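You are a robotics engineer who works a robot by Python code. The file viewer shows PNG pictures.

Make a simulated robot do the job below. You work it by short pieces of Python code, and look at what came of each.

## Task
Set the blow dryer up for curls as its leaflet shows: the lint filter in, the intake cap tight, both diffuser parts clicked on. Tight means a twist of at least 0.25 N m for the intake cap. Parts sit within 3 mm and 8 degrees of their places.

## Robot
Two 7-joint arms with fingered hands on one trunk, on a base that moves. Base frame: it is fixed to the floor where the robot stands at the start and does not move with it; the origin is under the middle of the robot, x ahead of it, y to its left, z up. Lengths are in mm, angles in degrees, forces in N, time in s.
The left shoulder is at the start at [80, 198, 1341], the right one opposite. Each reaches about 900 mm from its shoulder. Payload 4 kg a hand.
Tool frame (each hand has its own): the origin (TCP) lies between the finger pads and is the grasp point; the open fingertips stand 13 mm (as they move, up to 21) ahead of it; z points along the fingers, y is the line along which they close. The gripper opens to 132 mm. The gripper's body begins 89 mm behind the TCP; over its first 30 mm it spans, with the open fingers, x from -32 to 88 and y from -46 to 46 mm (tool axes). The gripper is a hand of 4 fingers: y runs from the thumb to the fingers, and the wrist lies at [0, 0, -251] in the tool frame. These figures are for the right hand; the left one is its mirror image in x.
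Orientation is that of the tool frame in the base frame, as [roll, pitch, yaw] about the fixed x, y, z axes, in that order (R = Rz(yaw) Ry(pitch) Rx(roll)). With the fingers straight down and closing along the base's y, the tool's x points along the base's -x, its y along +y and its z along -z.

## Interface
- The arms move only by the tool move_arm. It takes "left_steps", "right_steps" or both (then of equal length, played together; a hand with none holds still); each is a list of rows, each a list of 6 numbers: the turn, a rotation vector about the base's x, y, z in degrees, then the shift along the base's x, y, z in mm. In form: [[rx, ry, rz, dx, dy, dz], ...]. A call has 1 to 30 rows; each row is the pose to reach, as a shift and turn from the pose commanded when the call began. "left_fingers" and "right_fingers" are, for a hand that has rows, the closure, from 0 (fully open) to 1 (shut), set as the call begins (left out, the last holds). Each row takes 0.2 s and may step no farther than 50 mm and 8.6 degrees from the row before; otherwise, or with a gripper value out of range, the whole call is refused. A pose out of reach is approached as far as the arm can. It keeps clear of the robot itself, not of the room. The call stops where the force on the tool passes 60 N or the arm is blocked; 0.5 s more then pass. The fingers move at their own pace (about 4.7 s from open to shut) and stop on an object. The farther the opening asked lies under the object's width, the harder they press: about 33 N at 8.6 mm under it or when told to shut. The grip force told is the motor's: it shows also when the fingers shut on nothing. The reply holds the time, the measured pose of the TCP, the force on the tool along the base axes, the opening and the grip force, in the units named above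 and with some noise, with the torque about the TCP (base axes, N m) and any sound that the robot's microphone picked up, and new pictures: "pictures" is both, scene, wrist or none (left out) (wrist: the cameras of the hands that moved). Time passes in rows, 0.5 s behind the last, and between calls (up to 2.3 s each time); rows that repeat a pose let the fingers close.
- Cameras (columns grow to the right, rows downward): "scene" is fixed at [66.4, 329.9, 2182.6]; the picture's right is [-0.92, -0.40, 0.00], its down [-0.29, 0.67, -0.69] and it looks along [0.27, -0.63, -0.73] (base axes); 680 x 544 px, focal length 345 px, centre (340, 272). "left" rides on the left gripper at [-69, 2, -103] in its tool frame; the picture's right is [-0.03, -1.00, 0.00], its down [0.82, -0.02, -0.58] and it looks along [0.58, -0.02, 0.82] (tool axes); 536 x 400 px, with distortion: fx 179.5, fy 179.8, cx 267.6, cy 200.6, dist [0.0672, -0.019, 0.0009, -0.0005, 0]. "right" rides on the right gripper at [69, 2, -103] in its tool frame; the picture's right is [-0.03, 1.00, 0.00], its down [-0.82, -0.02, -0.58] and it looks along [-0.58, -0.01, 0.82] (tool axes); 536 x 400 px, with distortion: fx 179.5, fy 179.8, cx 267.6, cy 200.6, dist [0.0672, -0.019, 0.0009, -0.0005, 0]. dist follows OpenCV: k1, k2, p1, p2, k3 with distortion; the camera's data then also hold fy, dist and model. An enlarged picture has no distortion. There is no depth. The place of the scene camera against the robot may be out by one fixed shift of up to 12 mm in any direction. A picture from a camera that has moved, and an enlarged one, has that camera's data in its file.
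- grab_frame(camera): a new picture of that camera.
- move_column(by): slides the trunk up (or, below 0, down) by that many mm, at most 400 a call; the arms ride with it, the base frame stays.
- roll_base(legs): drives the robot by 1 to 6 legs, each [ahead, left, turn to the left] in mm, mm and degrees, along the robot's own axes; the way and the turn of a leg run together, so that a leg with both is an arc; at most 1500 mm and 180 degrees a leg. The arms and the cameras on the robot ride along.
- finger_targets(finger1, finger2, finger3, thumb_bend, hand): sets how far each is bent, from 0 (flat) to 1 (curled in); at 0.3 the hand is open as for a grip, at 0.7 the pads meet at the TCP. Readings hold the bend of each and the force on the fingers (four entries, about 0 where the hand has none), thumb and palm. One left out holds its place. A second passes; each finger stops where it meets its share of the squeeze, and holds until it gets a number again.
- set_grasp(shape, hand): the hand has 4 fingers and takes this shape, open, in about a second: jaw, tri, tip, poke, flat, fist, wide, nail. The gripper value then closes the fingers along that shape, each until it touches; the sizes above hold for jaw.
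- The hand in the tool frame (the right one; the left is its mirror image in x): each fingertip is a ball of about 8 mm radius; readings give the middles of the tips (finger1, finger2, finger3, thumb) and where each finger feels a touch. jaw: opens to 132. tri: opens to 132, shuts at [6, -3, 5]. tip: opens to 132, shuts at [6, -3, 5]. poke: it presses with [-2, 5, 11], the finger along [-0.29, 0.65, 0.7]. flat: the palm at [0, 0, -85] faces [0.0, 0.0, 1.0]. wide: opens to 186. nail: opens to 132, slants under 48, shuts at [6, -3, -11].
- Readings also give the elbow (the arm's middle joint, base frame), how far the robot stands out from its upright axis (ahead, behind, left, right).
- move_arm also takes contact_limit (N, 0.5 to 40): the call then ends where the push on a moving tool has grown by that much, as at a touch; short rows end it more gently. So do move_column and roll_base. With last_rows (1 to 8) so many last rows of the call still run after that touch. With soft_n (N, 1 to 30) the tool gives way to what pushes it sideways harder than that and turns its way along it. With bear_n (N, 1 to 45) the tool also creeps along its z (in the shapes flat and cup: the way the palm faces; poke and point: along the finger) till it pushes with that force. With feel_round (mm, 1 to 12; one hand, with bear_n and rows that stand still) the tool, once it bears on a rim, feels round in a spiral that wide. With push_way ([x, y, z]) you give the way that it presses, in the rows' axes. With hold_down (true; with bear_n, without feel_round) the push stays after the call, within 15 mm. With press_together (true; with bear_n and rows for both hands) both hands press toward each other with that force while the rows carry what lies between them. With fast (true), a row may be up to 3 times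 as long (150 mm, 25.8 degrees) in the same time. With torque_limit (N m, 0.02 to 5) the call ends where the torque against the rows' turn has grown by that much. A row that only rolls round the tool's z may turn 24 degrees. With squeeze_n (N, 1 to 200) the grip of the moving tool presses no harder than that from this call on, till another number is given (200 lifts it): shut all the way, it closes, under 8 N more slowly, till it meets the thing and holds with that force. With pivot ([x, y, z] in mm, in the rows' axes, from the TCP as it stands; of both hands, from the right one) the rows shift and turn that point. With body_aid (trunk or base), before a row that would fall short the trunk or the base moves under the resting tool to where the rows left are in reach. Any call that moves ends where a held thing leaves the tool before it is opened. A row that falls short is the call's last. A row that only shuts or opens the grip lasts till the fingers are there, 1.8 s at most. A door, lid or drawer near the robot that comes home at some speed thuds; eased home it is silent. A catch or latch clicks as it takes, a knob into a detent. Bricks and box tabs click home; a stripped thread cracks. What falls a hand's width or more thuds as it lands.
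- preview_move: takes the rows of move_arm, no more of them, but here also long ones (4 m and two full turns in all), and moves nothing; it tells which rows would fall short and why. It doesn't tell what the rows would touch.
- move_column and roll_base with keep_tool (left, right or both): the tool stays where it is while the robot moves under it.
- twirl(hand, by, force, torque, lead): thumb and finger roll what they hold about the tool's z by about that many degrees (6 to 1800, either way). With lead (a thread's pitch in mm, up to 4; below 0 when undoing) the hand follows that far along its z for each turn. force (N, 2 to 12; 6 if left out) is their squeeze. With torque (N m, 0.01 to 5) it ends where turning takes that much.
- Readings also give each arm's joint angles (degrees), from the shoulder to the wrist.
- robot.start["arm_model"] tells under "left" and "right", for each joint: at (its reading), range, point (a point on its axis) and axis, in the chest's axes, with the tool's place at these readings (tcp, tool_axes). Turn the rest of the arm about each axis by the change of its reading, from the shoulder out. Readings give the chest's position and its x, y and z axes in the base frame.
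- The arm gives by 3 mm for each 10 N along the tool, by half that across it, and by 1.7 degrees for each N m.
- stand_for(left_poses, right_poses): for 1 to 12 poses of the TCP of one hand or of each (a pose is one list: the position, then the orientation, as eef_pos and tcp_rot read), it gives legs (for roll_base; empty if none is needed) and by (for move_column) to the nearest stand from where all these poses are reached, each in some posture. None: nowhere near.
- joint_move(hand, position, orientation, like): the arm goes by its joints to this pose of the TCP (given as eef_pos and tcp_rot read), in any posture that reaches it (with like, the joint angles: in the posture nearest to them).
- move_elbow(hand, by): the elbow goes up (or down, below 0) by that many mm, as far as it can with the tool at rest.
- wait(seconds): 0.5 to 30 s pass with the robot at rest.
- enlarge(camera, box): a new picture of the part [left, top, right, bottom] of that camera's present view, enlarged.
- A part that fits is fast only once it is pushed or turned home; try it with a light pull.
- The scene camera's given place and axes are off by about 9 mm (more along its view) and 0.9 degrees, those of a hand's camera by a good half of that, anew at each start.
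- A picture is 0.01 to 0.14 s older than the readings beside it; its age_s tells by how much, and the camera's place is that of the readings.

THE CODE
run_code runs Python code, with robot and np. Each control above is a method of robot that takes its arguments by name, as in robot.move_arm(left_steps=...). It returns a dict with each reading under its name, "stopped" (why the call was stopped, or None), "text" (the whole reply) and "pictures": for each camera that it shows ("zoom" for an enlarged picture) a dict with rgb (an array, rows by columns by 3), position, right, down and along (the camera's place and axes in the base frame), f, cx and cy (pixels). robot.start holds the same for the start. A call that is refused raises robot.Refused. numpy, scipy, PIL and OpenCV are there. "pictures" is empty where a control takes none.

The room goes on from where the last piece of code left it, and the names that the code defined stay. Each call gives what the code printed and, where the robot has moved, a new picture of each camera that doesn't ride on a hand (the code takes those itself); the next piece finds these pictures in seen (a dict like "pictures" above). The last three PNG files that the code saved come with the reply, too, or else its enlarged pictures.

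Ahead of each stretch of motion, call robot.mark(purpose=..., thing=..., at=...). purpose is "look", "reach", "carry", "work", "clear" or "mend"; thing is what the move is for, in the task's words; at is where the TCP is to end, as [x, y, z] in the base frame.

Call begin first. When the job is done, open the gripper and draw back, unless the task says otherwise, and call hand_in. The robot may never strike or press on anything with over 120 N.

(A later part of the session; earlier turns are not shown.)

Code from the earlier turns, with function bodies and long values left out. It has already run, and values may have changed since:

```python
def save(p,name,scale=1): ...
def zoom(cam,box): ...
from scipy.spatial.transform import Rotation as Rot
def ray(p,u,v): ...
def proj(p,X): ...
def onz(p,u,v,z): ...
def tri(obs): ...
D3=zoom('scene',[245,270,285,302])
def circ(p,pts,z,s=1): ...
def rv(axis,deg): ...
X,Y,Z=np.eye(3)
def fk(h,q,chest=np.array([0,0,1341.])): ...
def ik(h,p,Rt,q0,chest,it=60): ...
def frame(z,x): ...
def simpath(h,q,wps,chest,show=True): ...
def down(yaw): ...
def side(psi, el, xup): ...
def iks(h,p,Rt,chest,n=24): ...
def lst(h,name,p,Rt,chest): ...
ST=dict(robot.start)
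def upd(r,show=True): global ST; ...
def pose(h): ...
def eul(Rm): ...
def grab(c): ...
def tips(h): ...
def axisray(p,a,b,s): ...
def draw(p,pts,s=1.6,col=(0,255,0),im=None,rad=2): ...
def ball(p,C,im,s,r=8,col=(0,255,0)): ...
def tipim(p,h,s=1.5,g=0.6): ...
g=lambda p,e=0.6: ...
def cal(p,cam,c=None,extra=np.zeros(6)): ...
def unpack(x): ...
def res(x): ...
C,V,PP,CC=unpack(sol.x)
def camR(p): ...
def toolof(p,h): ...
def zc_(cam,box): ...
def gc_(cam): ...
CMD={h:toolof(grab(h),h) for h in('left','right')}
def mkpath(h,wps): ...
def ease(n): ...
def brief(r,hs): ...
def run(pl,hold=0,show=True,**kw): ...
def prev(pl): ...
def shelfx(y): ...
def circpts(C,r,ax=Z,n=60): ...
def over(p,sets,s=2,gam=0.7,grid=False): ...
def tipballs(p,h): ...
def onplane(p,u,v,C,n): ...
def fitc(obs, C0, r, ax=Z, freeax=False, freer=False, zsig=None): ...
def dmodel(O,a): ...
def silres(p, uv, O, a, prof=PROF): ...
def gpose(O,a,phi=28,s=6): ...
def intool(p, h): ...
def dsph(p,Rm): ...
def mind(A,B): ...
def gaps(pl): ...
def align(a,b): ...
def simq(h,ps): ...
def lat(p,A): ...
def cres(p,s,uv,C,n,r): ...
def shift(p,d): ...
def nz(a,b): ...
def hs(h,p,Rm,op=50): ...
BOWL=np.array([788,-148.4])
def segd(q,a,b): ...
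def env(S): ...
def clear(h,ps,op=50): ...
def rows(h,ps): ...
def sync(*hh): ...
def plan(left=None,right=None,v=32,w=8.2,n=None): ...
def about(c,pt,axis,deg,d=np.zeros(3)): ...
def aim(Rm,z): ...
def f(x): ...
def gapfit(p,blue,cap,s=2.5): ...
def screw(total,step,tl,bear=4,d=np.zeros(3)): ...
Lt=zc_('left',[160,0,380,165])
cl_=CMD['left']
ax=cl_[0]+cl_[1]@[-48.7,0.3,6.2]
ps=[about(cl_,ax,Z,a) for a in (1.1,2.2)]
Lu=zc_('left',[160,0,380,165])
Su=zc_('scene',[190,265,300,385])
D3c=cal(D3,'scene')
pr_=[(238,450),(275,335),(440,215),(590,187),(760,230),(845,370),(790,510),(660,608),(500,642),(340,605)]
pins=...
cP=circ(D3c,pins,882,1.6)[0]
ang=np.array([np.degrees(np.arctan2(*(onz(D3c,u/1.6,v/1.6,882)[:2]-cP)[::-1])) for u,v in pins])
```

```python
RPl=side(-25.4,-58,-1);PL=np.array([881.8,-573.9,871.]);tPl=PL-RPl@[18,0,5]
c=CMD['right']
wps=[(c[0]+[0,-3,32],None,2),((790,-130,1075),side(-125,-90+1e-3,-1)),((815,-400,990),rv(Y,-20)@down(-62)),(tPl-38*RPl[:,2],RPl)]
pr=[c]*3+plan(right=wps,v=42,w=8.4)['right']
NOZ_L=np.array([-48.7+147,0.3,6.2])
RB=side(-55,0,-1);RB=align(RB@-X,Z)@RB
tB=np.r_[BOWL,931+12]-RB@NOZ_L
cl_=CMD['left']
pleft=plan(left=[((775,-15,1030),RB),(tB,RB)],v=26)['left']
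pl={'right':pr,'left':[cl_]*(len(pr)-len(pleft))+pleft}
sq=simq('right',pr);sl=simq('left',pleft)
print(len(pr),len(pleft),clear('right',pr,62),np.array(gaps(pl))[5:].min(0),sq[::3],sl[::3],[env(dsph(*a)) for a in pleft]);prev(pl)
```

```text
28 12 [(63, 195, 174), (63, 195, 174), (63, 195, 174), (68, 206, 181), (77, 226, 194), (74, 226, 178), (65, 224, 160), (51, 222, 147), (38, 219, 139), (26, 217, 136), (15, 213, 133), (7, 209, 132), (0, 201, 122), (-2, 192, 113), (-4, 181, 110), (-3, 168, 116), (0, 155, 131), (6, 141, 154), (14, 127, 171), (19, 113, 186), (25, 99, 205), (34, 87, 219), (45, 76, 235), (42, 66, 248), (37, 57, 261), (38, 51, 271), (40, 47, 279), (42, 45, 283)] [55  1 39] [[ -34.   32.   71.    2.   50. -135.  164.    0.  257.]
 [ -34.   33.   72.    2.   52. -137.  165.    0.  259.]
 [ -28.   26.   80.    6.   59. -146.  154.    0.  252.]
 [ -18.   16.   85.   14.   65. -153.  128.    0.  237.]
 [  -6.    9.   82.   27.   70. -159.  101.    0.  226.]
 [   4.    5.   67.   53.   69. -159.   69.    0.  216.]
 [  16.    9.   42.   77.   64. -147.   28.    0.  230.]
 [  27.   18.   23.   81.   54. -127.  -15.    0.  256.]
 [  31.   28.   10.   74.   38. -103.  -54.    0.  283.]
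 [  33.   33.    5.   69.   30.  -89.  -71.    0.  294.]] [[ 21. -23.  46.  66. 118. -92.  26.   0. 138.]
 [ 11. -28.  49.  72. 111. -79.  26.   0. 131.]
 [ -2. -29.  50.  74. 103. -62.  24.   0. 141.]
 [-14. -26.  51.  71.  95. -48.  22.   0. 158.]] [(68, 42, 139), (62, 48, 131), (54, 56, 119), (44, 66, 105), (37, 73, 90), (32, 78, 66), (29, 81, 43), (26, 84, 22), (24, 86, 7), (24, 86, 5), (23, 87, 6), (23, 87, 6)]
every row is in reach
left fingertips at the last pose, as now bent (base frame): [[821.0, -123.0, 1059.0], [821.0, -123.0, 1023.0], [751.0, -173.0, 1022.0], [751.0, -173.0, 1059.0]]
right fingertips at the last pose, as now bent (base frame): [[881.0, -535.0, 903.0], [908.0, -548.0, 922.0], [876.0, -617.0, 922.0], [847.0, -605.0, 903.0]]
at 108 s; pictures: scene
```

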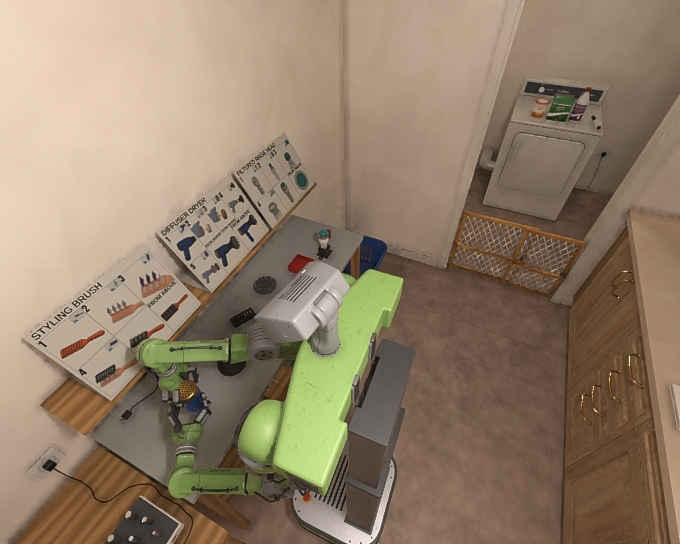

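```python
wps=[(c[0]+[0,-3,32],None,2),((758,-130,1075),side(-125,-90+1e-3,-1)),((792,-400,990),rv(Y,-20)@down(-62)),(tPl-38*RPl[:,2],RPl)]
pr=[c]*4+plan(right=wps,v=42,w=8.4)['right']
pleft=plan(left=[((772,-10,1034),RB),(tB,RB)],v=26)['left']
pl={'right':pr,'left':[cl_]*(len(pr)-len(pleft))+pleft}
cl=np.array(clear('right',pr,62));print(len(pr),cl.min(0),simq('right',pr)[:,-2:].min(0))
if cl.min()>15:
    robot.mark(purpose='carry',thing='blow dryer nozzle to the diffuser bowl (right hand reaches for the finger plate)',at=list(map(float,tB)))
    r=run(pl,right_fingers=0.165)
    Lv=zc_('left',[205,255,325,345]);save(over(Lv,[],2.5),'a.png')
    Sv=zc_('scene',[195,325,265,381]);save(over(Sv,[circpts(CC[2,:3],CC[2,3])],1.6),'b.png')
    Rv=zc_('right',[165,75,385,240]);save(over(Rv,[],2.5),'c.png')
```

```text
29 [ 26  45 123] [  0. 188.]
right pos [877.8, -573.9, 916.7] rot [-179.6, 31.6, 155.6] F [0.2, 0.0, -0.2] T [-0.04, 0.01, 0.02] w 107.9 g 0.2 
   ff [0.0, 0.1, 0.0, 0.1, 0.0, 0.0] bend [0.37, 0.37, 0.37, 0.38] tips [[18.2, 62.5, 4.7], [-17.4, 63.1, 5.0], [-18.6, -63.2, 6.3], [17.7, -63.2, 4.7]] 
   q [32.5, 25.7, 23.4, 55.0, 29.0, -86.1, -73.0] cmd [ 875.01 -570.67  917.  ]
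left pos [784.7, -142.7, 1041.2] rot [173.5, 89.7, 118.9] F [-0.3, 0.4, -3.7] T [0.04, 0.09, 0.01] w 69.1 g 20.1 
   ff [15.6, 17.0, 17.5, 0.0, 15.4, 0.0] bend [0.49, 0.49, 0.49, 0.49] tips [[-18.2, 41.4, 4.3], [18.5, 42.3, 5.5], [17.6, -43.2, 4.8], [-18.6, -43.3, 5.2]] 
   q [-17.0, -26.7, 54.2, 68.7, 93.3, -44.2, 21.7] cmd [ 784.2  -143.49 1041.3 ]
t: 116.8 | left_touch: [[-17.5, 38.2, 6.3], [17.4, 38.2, 5.4], [17.5, -37.8, 5.2], [-19.0, -38.6, 6.1]] | left joints allow a turn about the tool's z of: [200.0, -180.0] | right joints allow a turn about the tool's z of: [250.0, -100.0] | chest position: [231.8, -36.7, 1328.3] | stops so far: 3
at 117 s; pictures: scene, a.png, b.png, c.png
```

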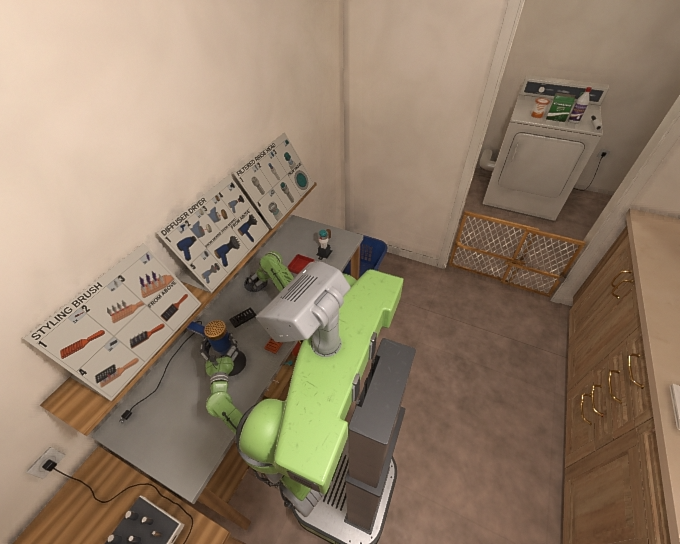

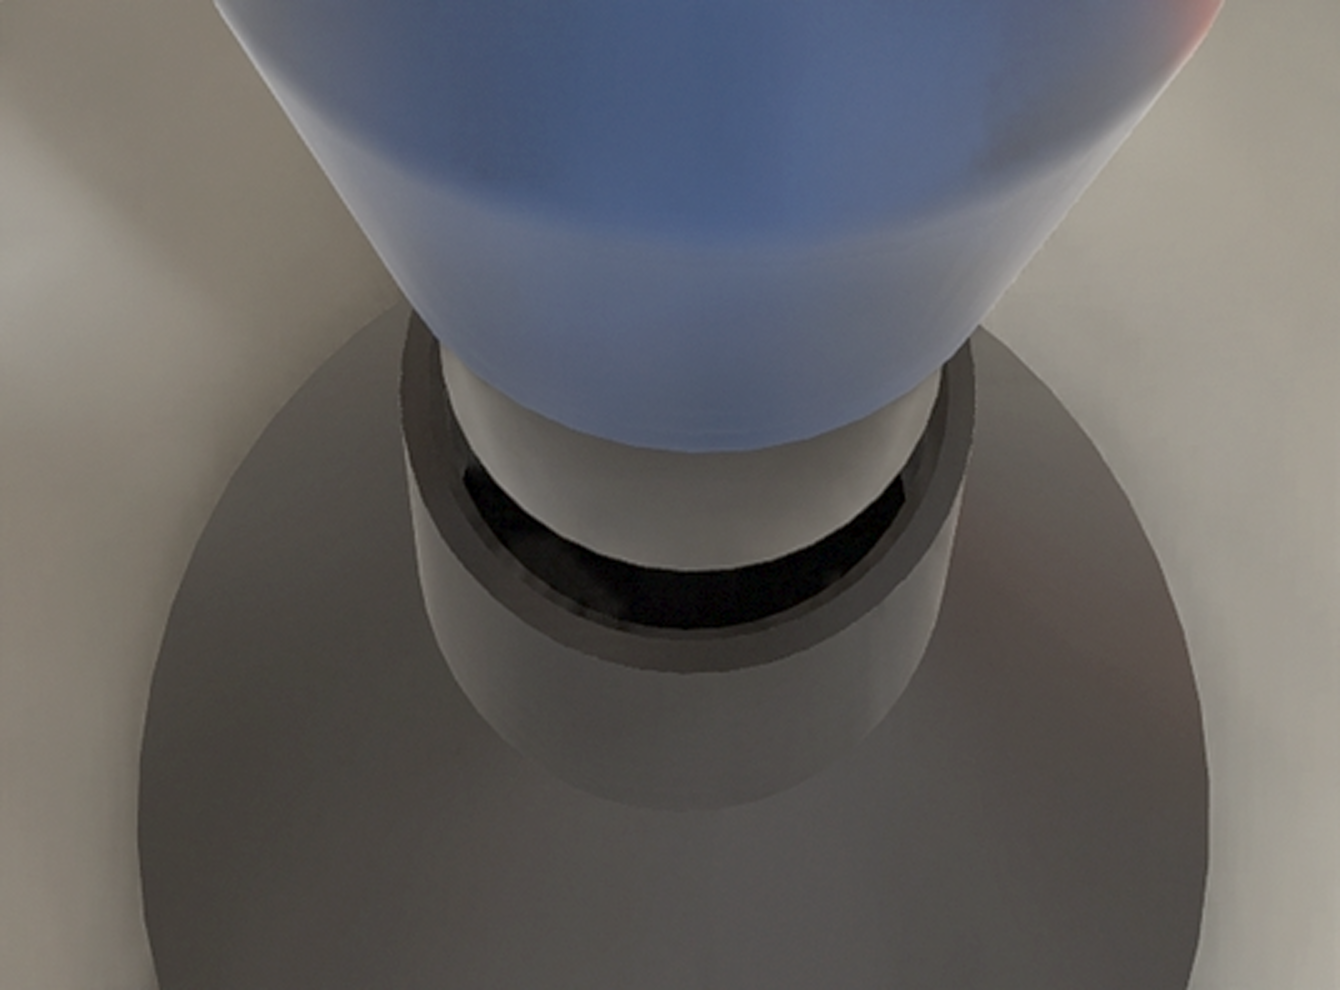

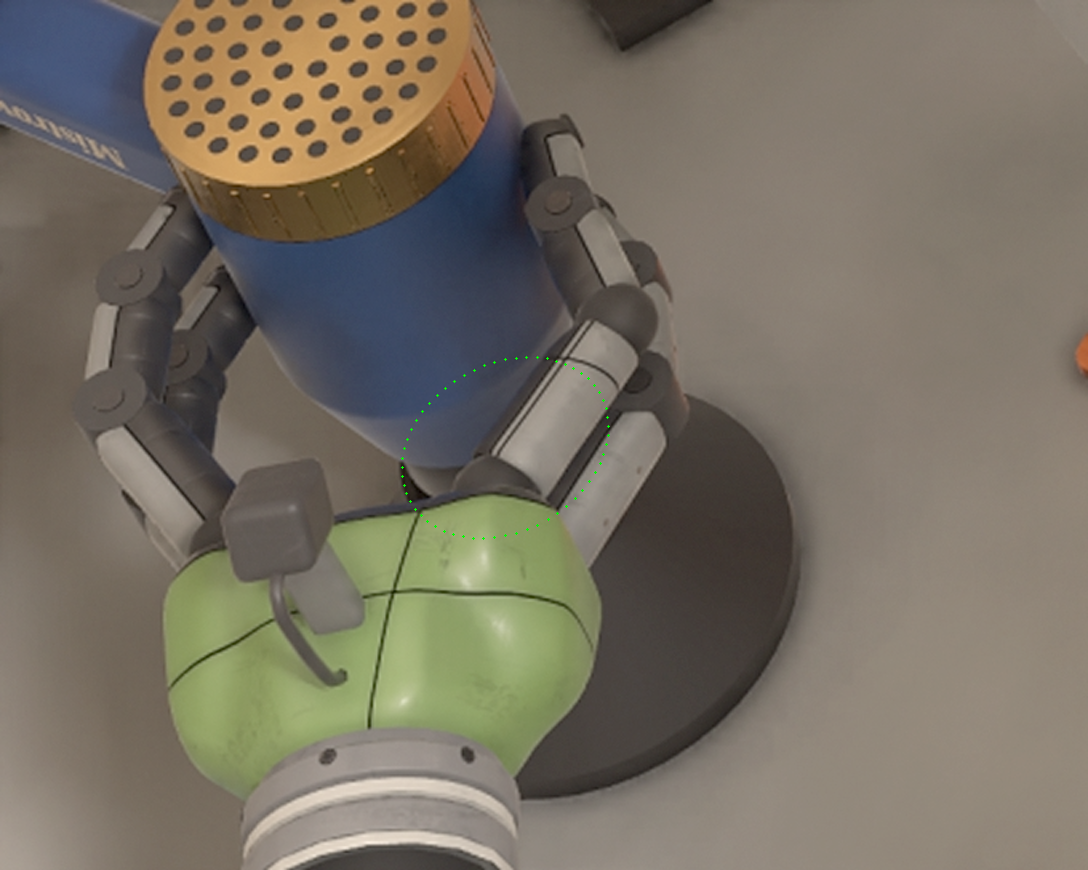

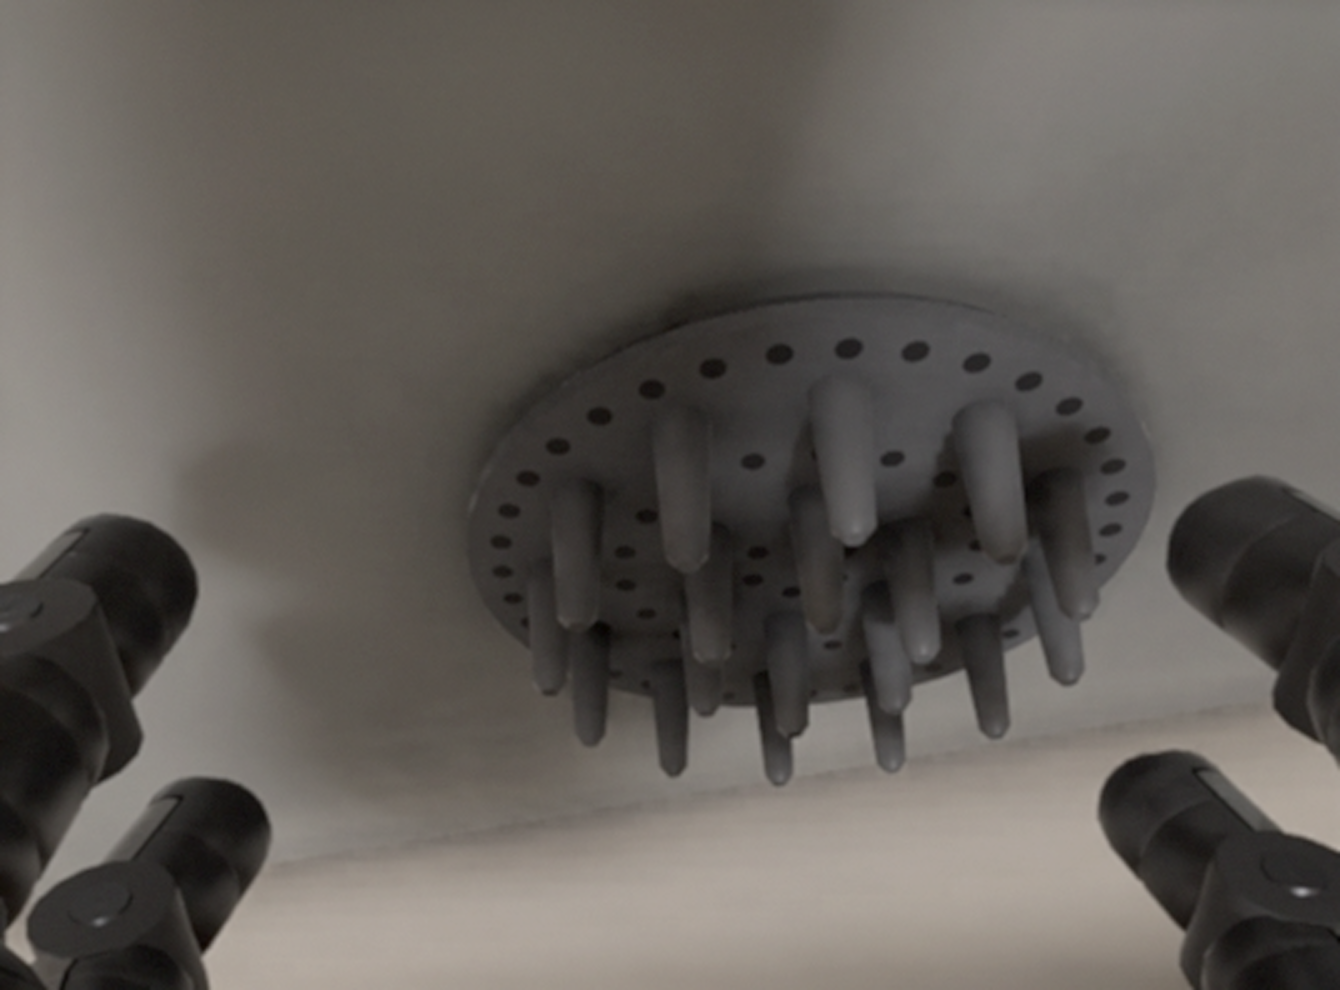

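```python
Lvt=intool(Lv,'left');t,Rm=toolof(Lv,'left');up_=Rm.T@Z;print(up_)
noz=[(441,360),(940,375),(690,572),(520,513),(860,515),(470,454),(910,457),(600,557),(780,558)];bf=[(700,453),(550,419),(850,423),(460,359),(930,374)]
col=[(400,395),(975,400),(690,674),(500,603),(880,600),(430,515),(945,520)];coli=[(690,629),(540,577),(840,575),(480,509),(900,505)]
big=[(137,820),(1210,800),(250,451),(1100,446),(380,317),(1000,341)]
Cb,_=fitc([(Lvt,2.5,bf)],[71.3,0.3,6.2],26.8,-X,zsig=0.1,freer=True)
Cn,_=fitc([(Lvt,2.5,noz)],[97,0.3,6.2],21.8,-X,zsig=0.1,freer=True)
Cn2,_=fitc([(Lvt,2.5,noz)],[95,0.3,6.2],21.8,-X,zsig=0.1,freer=True)
for r_ in (26.4,26.8):
    Cc,_=fitc([(Lvt,2.5,col)],[110,0,6],r_,up_);fitc([(Lvt,2.5,coli)],Cc+1.5*X,22,up_,zsig=0.1,freer=True);print(t+Rm@Cc)
fitc([(Lv,2.5,big)],np.r_[BOWL,860],60.6,Z,zsig=0.1,freer=True)
rimP=[(468,530),(1155,470),(860,297),(650,343),(520,425),(1080,352),(490,595),(1130,545),(750,706)]
CP,_=fitc([(Rv,2.5,rimP)],[882,-574,858],59.5)
fitc([(Rv,2.5,rimP)],[882,-574,858],59.5,zsig=0.1,freer=True)
tipsP=[(853,530),(690,556),(578,617),(549,683),(591,735),(673,766),(779,775),(891,761),(993,727),(1066,670),(1079,604),(1006,548)]
for z in (878,882,886): print(z,circ(Rv,tipsP,z,2.5))
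```

```text
[-1.  0. -0.]
C [71.3  -0.12  5.31] axis [-1.0, 0.0, -0.0] r 26.75 rms 0.01
C [97.    0.05  4.69] axis [-1.0, 0.0, 0.0] r 22.40 rms 0.15
C [95.   0.1  3.5] axis [-1.0, 0.0, 0.0] r 22.14 rms 0.15
C [107.69   0.05   6.  ] axis [-1.0, 0.001, -0.003] r 26.40 rms 0.09
C [109.19   0.01   5.7 ] axis [-1.0, 0.001, -0.003] r 22.05 rms 0.06
[ 787.6  -147.84  934.04]
C [110.43  -0.01   7.56] axis [-1.0, 0.001, -0.003] r 26.80 rms 0.09
C [111.93  -0.05   7.23] axis [-1.0, 0.001, -0.003] r 22.38 rms 0.06
[ 788.45 -149.13  931.3 ]
C [ 788.81 -150.24  860.  ] axis [0.0, 0.0, 1.0] r 60.16 rms 0.21
C [ 748.25 -523.69  941.66] axis [0.0, -0.0, 1.0] r 59.50 rms 3.97
C [ 767.7  -527.88  861.28] axis [-0.0, -0.0, 1.0] r 149.07 rms 12.44
878 (array([ 942.59, -576.87]), np.float64(93.4), array([-0.6, -0.4, -0.1,  0.4,  0.1,  0.1,  0. , -0.5, -0.1, -0.1,  0.6,  0.5]))
882 (array([ 934.96, -574.81]), np.float64(89.4), array([-0.6, -0.4, -0.1,  0.4,  0.1,  0.1,  0. , -0.5, -0.1, -0.1,  0.5,  0.5]))
886 (array([ 927.32, -572.74]), np.float64(85.3), array([-0.5, -0.4, -0.1,  0.4,  0.1,  0.1,  0. , -0.4, -0.1, -0.1,  0.5,  0.5]))
at 117 s; pictures: none, as the robot has not moved
```

```python
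Sw=zc_('scene',[230,255,310,319]);save(over(Sw,[circpts([882,-574,858],59.5),circpts([935,-575,858],59.5),np.array(tips('right'))],1.6),'a.png')
Rw=gc_('right');save(over(Rw,[circpts([882,-574,858],59.5),circpts([935,-575,858],59.5)]),'b.png')
```

```text
at 117 s; pictures: a.png, b.png
```

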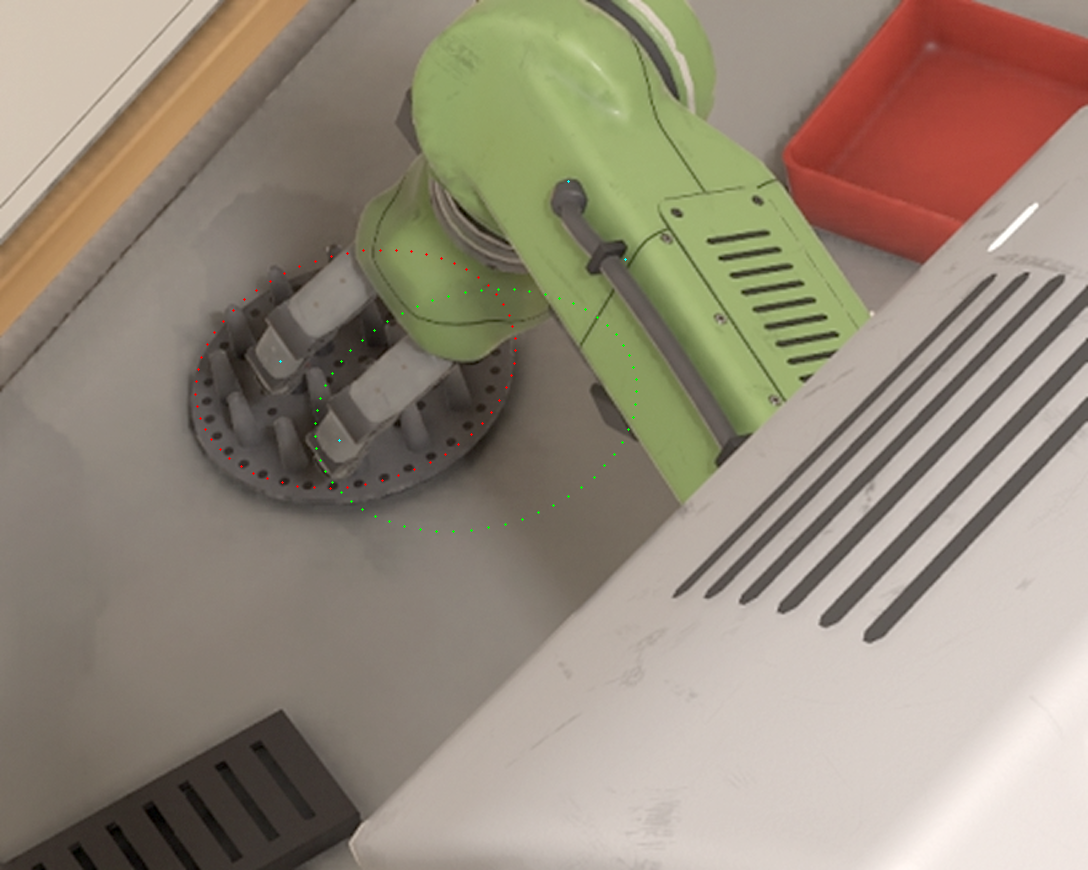

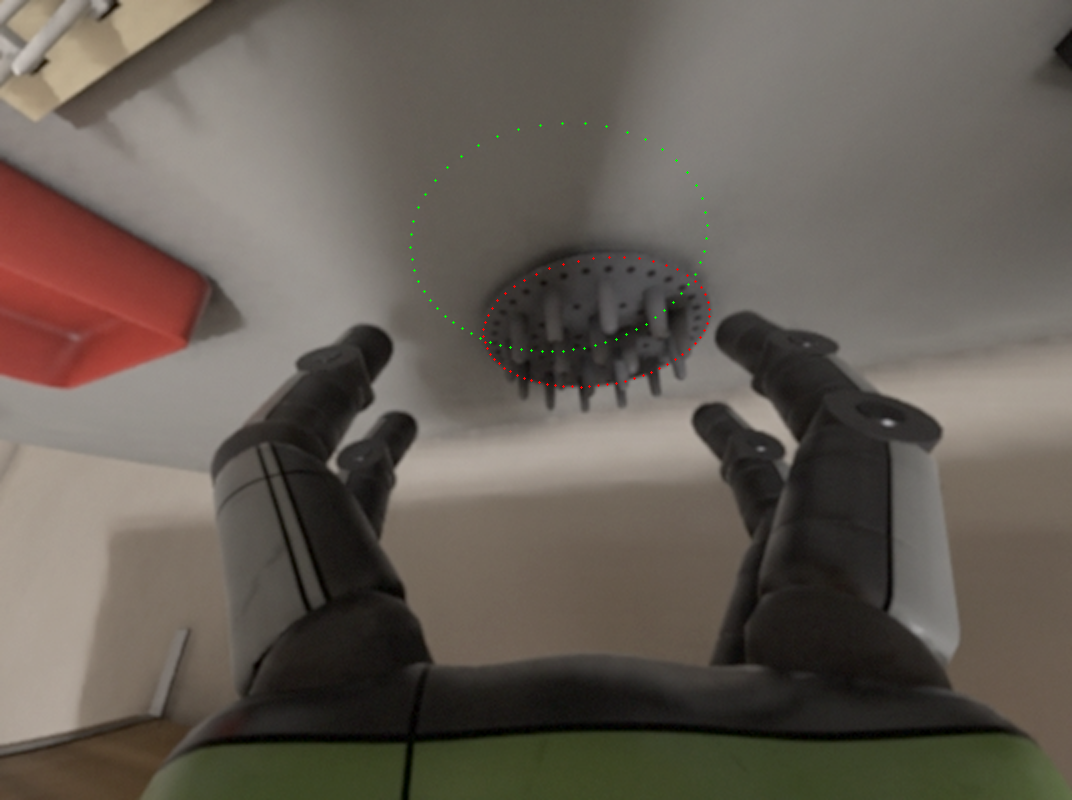

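```python
print(onz(Su,688/1.6,147/1.6,858))
rimS=[(191,405),(215,460),(320,502),(430,475),(490,430),(516,360),(205,340)]
CP,_=fitc([(Rv,2.5,rimP)],[933,-573,858],59.5)
print(circ(Sw,rimS,858,1.6))
cP=circ(Rv,tipsP,883,2.5)[0]
ang=np.array([np.degrees(np.arctan2(*(onz(Rv,u/2.5,v/2.5,883)[:2]-cP)[::-1])) for u,v in tipsP]);print(cP,ang,np.angle(np.mean(np.exp(12j*np.radians(ang))),deg=True)/12)
for p,Rm in pr[-9:]:
    T=p+np.array([[18,63,5],[-18,63,5],[-18,-63,5],[18,-63,5]])@Rm.T;print(T.round().tolist())
Lw=zc_('left',[280,100,480,250]);save(over(Lw,[],2),'a.png');Rw1=zc_('right',[0,0,200,150]);save(over(Rw1,[],2),'b.png');save(over(gc_('left'),[],2),'c.png')
```

```text
[ 881.44 -571.74  858.  ]
C [ 933.33 -573.88  857.88] axis [-0.0, 0.0, 1.0] r 59.50 rms 0.51
(array([ 933.02, -570.83]), np.float64(122.6), array([-0.9, -0.7,  0.5,  0.1,  0.7, -0.9,  1.2]))
[ 933.05 -574.29] [ 154.49 -175.49 -144.83 -114.81  -84.89  -55.2   -24.99    5.3    35.11   66.35   95.78  124.55] 5.113804697685886
[[837.0, -342.0, 1007.0], [852.0, -375.0, 1012.0], [744.0, -428.0, 975.0], [729.0, -396.0, 970.0]]
[[839.0, -369.0, 995.0], [857.0, -400.0, 1001.0], [757.0, -465.0, 963.0], [739.0, -435.0, 956.0]]
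[[845.0, -395.0, 980.0], [865.0, -423.0, 989.0], [773.0, -501.0, 953.0], [753.0, -473.0, 944.0]]
[[853.0, -420.0, 964.0], [876.0, -446.0, 976.0], [792.0, -534.0, 945.0], [769.0, -509.0, 933.0]]
[[863.0, -445.0, 948.0], [887.0, -467.0, 962.0], [812.0, -565.0, 938.0], [787.0, -543.0, 924.0]]
[[873.0, -470.0, 930.0], [899.0, -489.0, 946.0], [832.0, -595.0, 931.0], [806.0, -576.0, 915.0]]
[[882.0, -489.0, 917.0], [909.0, -505.0, 935.0], [848.0, -615.0, 927.0], [821.0, -599.0, 909.0]]
[[888.0, -502.0, 908.0], [915.0, -516.0, 926.0], [859.0, -629.0, 924.0], [831.0, -615.0, 905.0]]
[[891.0, -508.0, 903.0], [918.0, -521.0, 922.0], [864.0, -635.0, 922.0], [837.0, -622.0, 903.0]]
at 117 s; pictures: a.png, b.png, c.png
```

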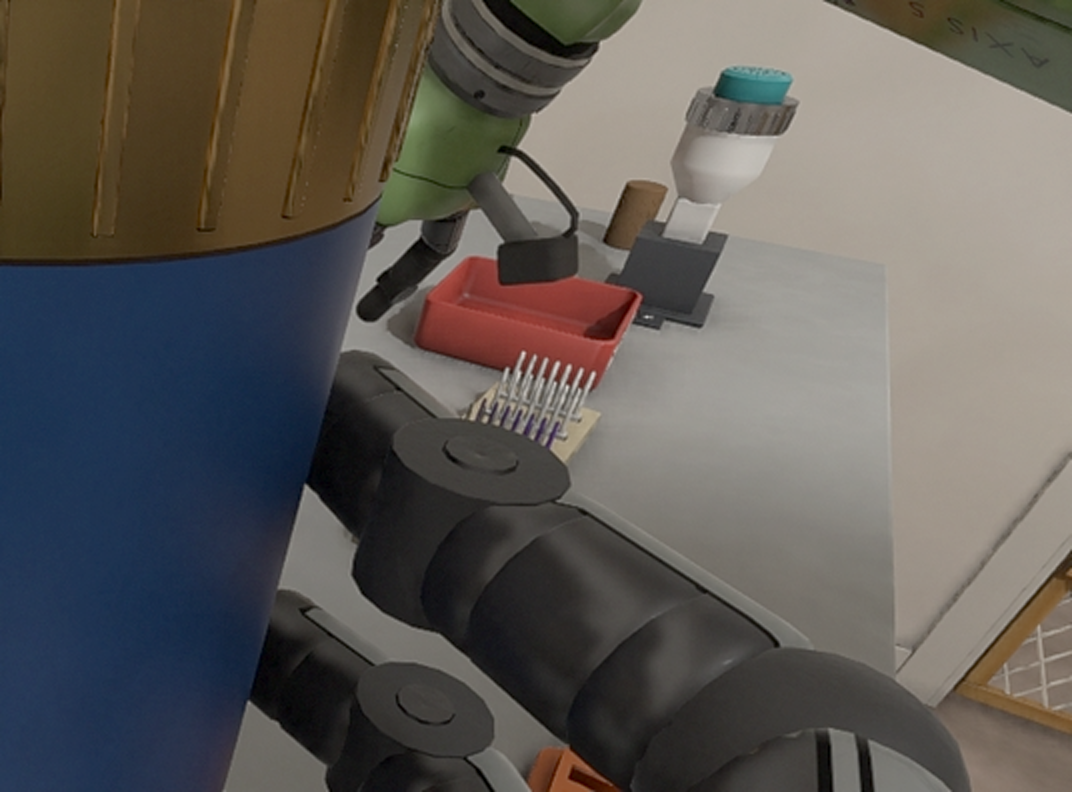

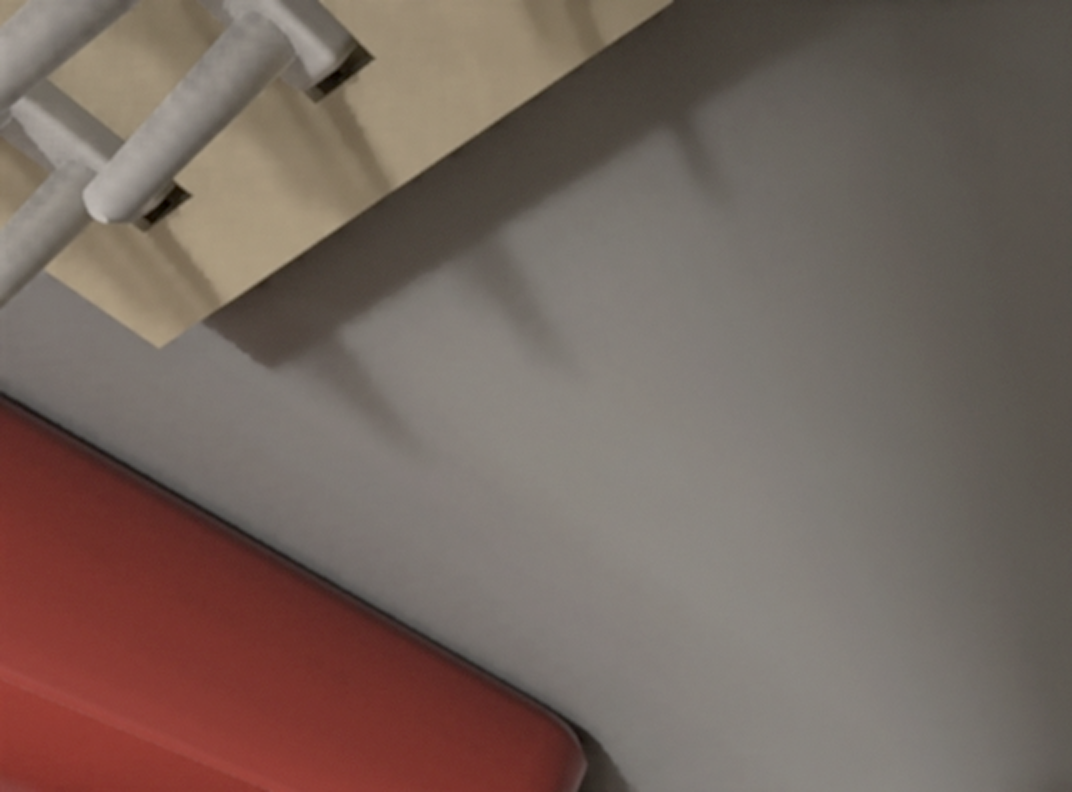

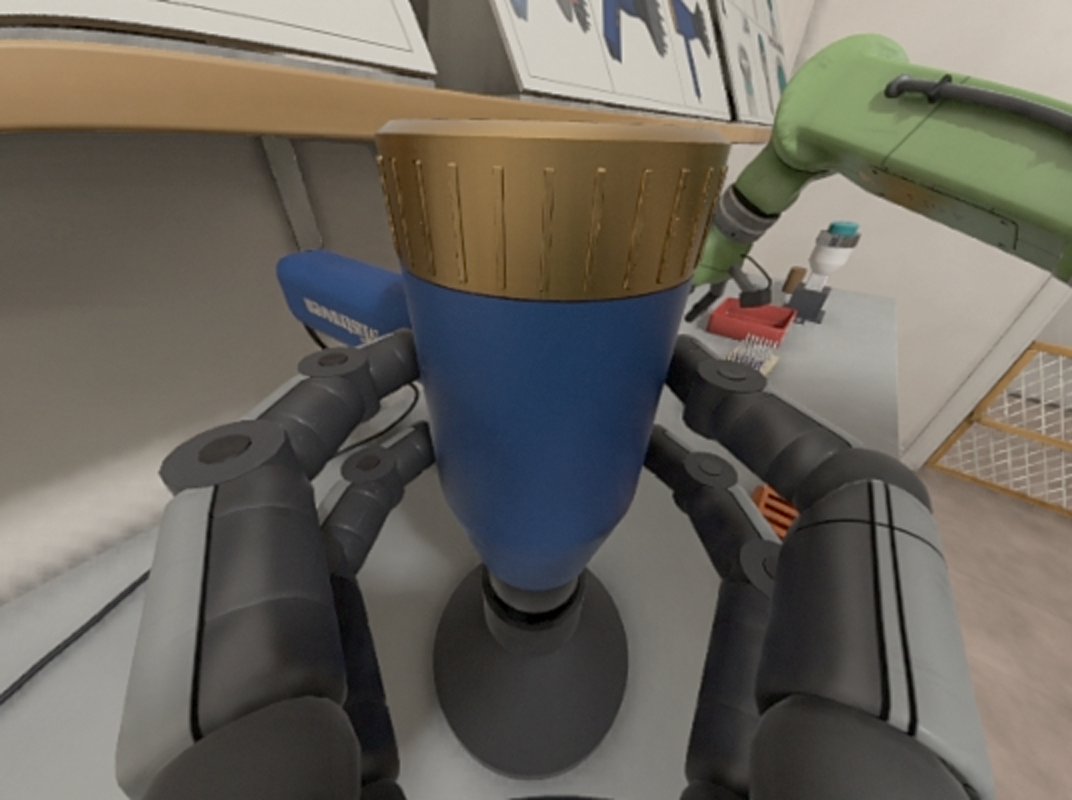

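```python
cl_=CMD['left'];d=cl_[1][:,2]*2.6
robot.mark(purpose='carry',thing='blow dryer nozzle into the diffuser bowl',at=list(map(float,cl_[0]+d-11*Z)))
r=run(plan(left=[(cl_[0]+d-6*Z,None),(cl_[0]+d-11*Z,None)],v=5))
Lx=zc_('left',[205,255,325,345]);save(over(Lx,[],2.5),'a.png')
```

```text
left pos [784.8, -144.5, 1030.6] rot [166.3, 89.8, 111.6] F [-0.4, 0.2, -3.8] T [0.05, 0.1, 0.01] w 69.0 g 20.0 
   ff [15.7, 16.8, 17.2, 0.0, 15.5, 0.0] bend [0.49, 0.49, 0.49, 0.49] tips [[-18.2, 41.4, 4.3], [18.5, 42.3, 5.5], [17.6, -43.2, 4.8], [-18.6, -43.3, 5.2]] 
   q [-17.3, -25.3, 52.0, 68.0, 95.1, -43.7, 19.1] cmd [ 785.69 -145.62 1030.3 ]
t: 118.0 | left_touch: [[-17.4, 37.7, 5.5], [18.0, 38.9, 5.8], [18.0, -37.9, 5.0], [-18.5, -38.1, 5.4]] | left joints allow a turn about the tool's z of: [200.0, -180.0] | chest position: [231.8, -36.9, 1328.3] | stops so far: 3
at 118 s; pictures: scene, a.png
```

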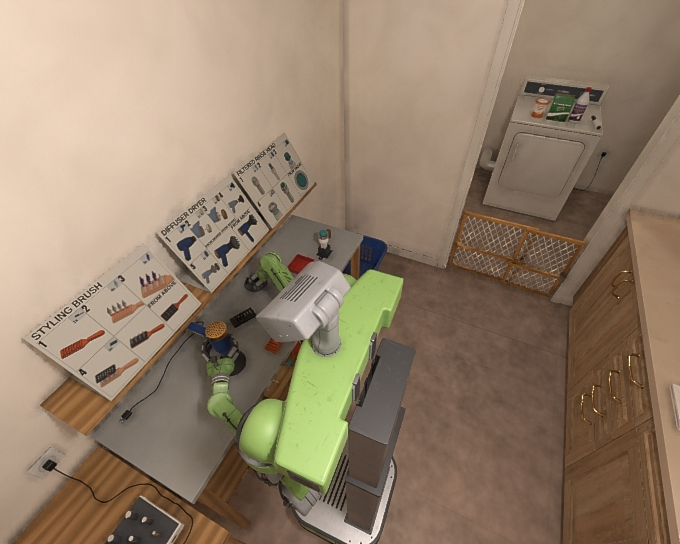

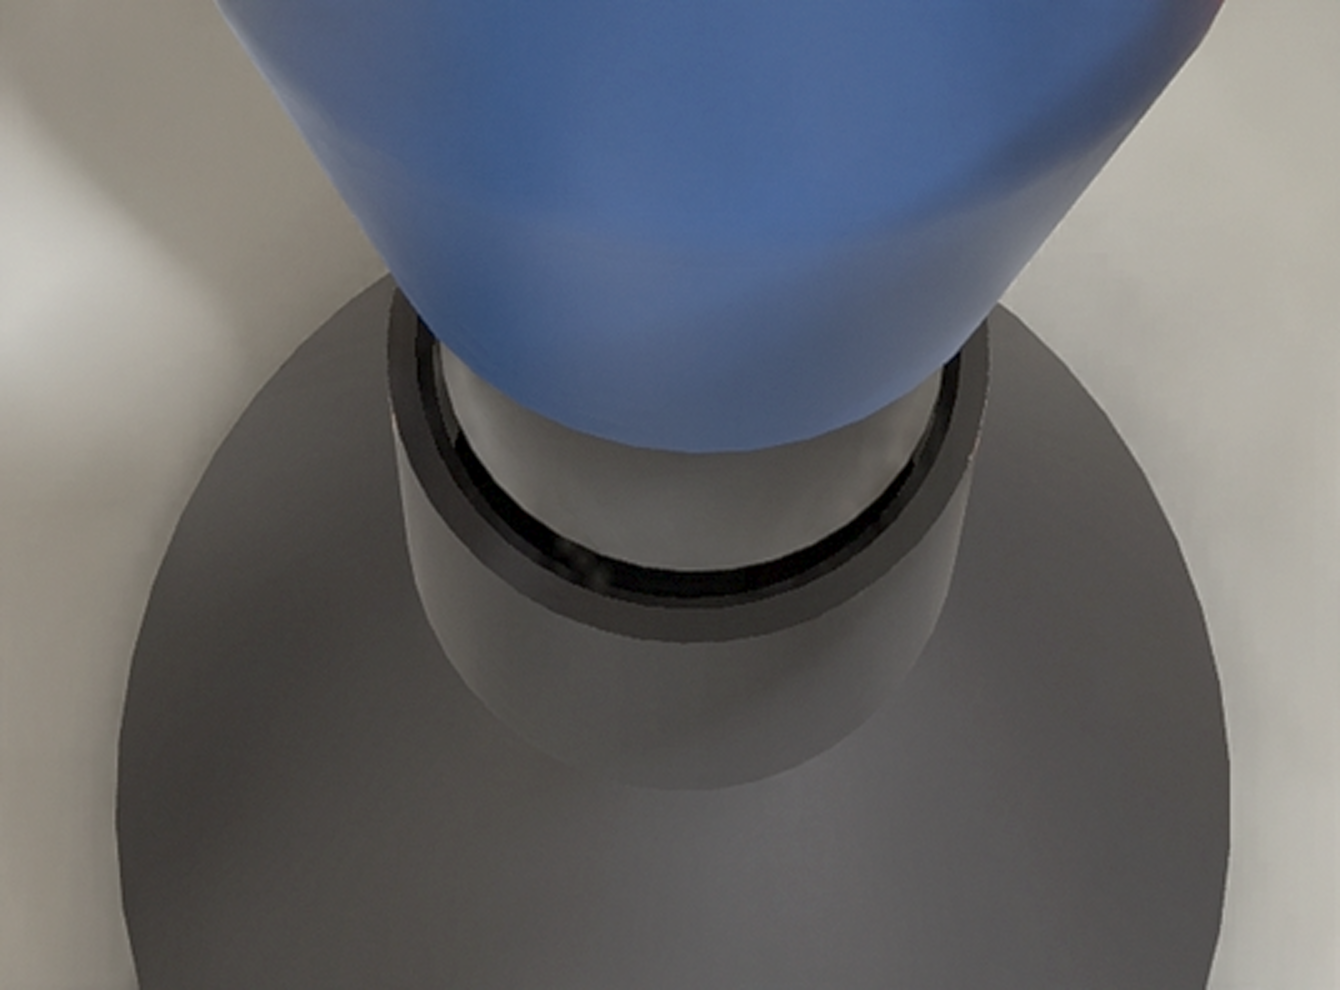

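```python
cl_=CMD['left'];z0=cl_[0][2]
robot.mark(purpose='work',thing='diffuser bowl',at=list(map(float,cl_[0]-29*Z)))
r=run({'left':[(cl_[0]-Z*d,cl_[1]) for d in (3,6,10,14,18,22,25,27,29,31)]},contact_limit=10)
Lx=zc_('left',[205,245,325,335]);save(over(Lx,[],2.5),'a.png')
```

```text
left pos [784.2, -145.3, 1002.1] rot [-12.3, 89.9, -66.8] F [-0.4, 2.2, 1.5] T [-0.07, 0.07, 0.01] w 69.0 g 20.0 
   ff [16.2, 16.7, 16.6, 0.0, 15.6, 0.1] bend [0.49, 0.49, 0.49, 0.49] tips [[-18.2, 41.4, 4.3], [18.5, 42.3, 5.5], [17.6, -43.2, 4.8], [-17.7, -43.1, 5.1]] 
   q [-17.3, -22.3, 46.3, 66.6, 100.6, -43.3, 12.1] cmd [ 785.69 -145.62  999.3 ]
t: 120.5 | left_touch: [[-18.4, 38.3, 6.8], [18.4, 37.4, 6.4], [17.8, -37.0, 4.9], [-17.8, -38.4, 6.3]] | left joints allow a turn about the tool's z of: [190.0, -190.0] | chest position: [232.6, -35.1, 1327.7] | heard: snap | stops so far: 3
at 120 s; pictures: scene, a.png
```

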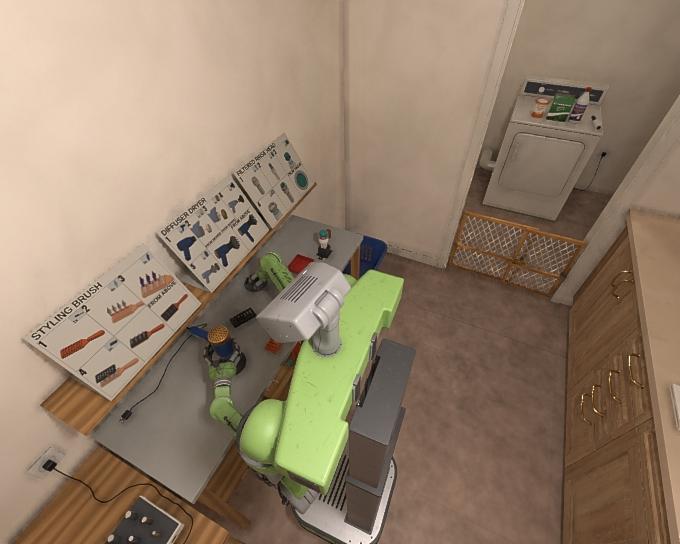

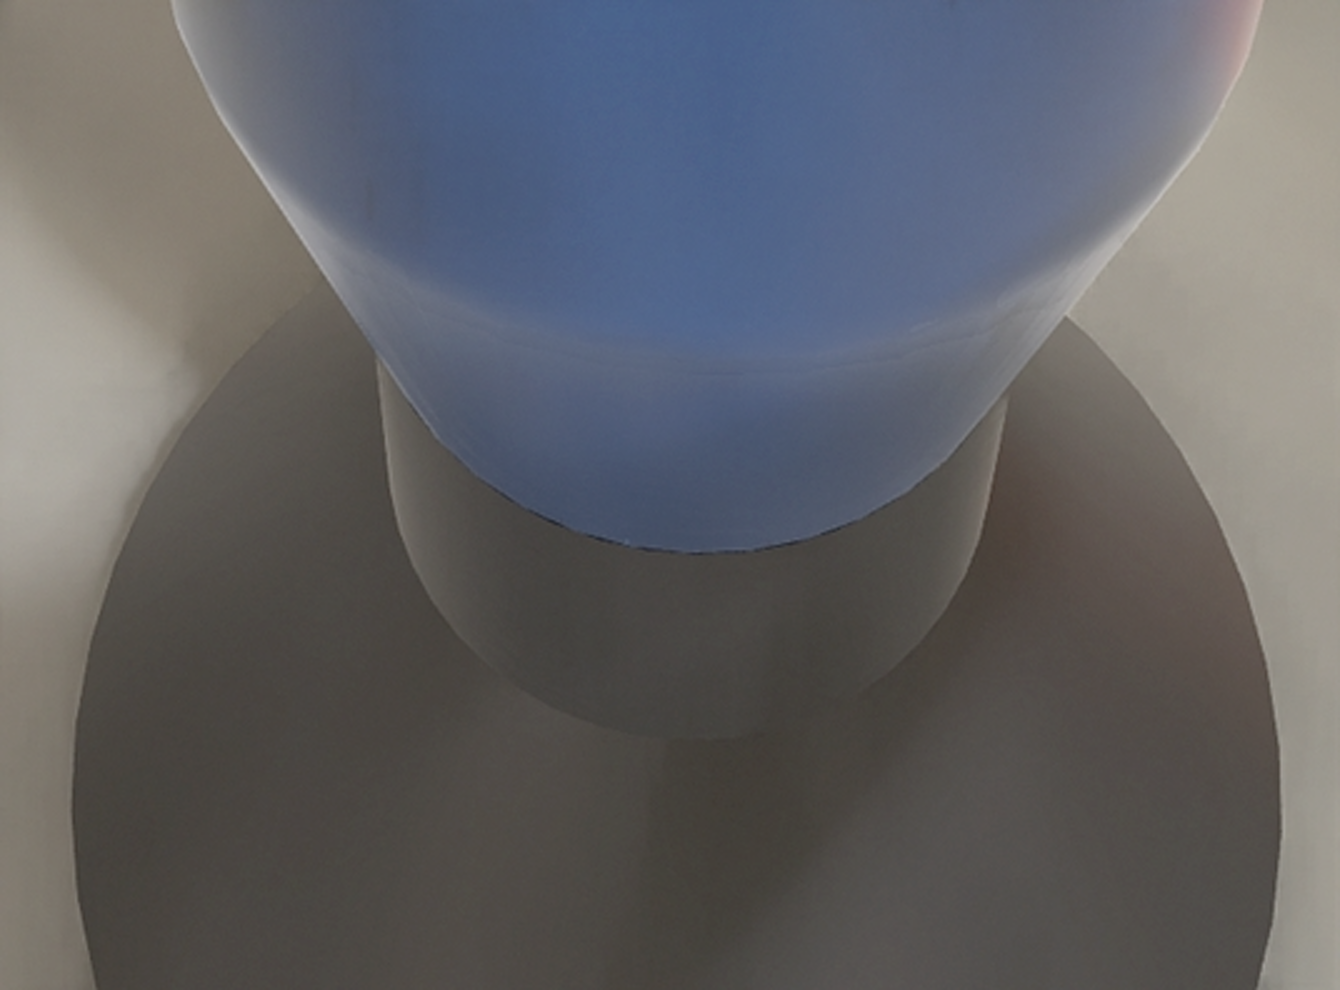

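```python
t,Rm=toolof(Rv,'right');offR=CMD['right'][0]-t;print(offR,np.degrees(Rot.from_matrix(Rm@CMD['right'][1].T).as_rotvec()))
Q=CMD['right'][1]@Rm.T
RPl=Q@side(-24.9,-46,-1);PL=np.array([933.2,-574.1,871.5]);tPl=PL+offR-RPl@[18,0,5]
pr=plan(right=[(tPl+[-22,8,24],RPl),(tPl,RPl)],v=14,w=4)['right'];print(len(pr),clear('right',pr,62),simq('right',pr)[-1])
cl_=CMD['left'];pleft=plan(left=[(cl_[0]+14*Z,None)],n=len(pr))['left']
robot.mark(purpose='reach',thing='diffuser finger plate',at=list(map(float,tPl)))
r=run({'right':pr,'left':pleft})
Lx=zc_('left',[205,245,325,335]);save(over(Lx,[],1.5),'a.png')
Ry=zc_('right',[165,75,385,240]);save(over(Ry,[np.vstack(tipballs(Ry,'right'))],2.5,0.55),'b.png')
```

```text
[-0.77  3.23  0.39] [-0.33  0.57  0.66]
10 [(42, 44, 283), (44, 44, 282), (45, 43, 282), (47, 41, 282), (48, 39, 284), (40, 36, 288), (36, 28, 292), (36, 20, 293), (36, 15, 293), (36, 13, 292)] [ 30.  33.  12.  47.  19. -56. -81.   0. 295.]
right pos [942.2, -578.5, 887.7] rot [179.7, 43.9, 154.8] F [-1.4, -0.2, 0.1] T [-0.01, -0.01, -0.02] w 107.9 g 0.1 
   ff [0.0, 0.0, 0.0, 0.1, 0.0, 0.0] bend [0.37, 0.37, 0.37, 0.38] tips [[18.2, 62.5, 4.7], [-17.4, 63.1, 5.0], [-18.6, -63.2, 6.3], [17.7, -63.2, 4.7]] 
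   q [29.8, 33.6, 11.9, 46.5, 19.6, -56.2, -81.5] cmd [ 940.82 -575.05  888.06]
left pos [785.7, -145.3, 1012.8] rot [166.3, 89.7, 111.7] F [-0.5, 1.4, -5.2] T [0.03, 0.07, 0.04] w 69.0 g 19.8 
   ff [15.3, 16.8, 16.5, 0.0, 15.6, 0.0] bend [0.49, 0.49, 0.49, 0.49] tips [[-18.2, 41.4, 4.3], [18.5, 42.3, 5.5], [17.6, -43.2, 4.8], [-17.7, -43.1, 5.1]] 
   q [-17.4, -23.6, 48.7, 67.4, 97.7, -43.4, 15.4] cmd [ 785.69 -145.62 1013.3 ]
t: 122.8 | left_touch: [[-18.0, 38.3, 5.6], [17.6, 38.2, 6.4], [17.8, -38.4, 4.2], [-18.4, -38.1, 6.7]] | left joints allow a turn about the tool's z of: [200.0, -180.0] | right joints allow a turn about the tool's z of: [250.0, -90.0] | chest position: [233.0, -37.2, 1327.4] | stops so far: 3
at 123 s; pictures: scene, a.png, b.png
```

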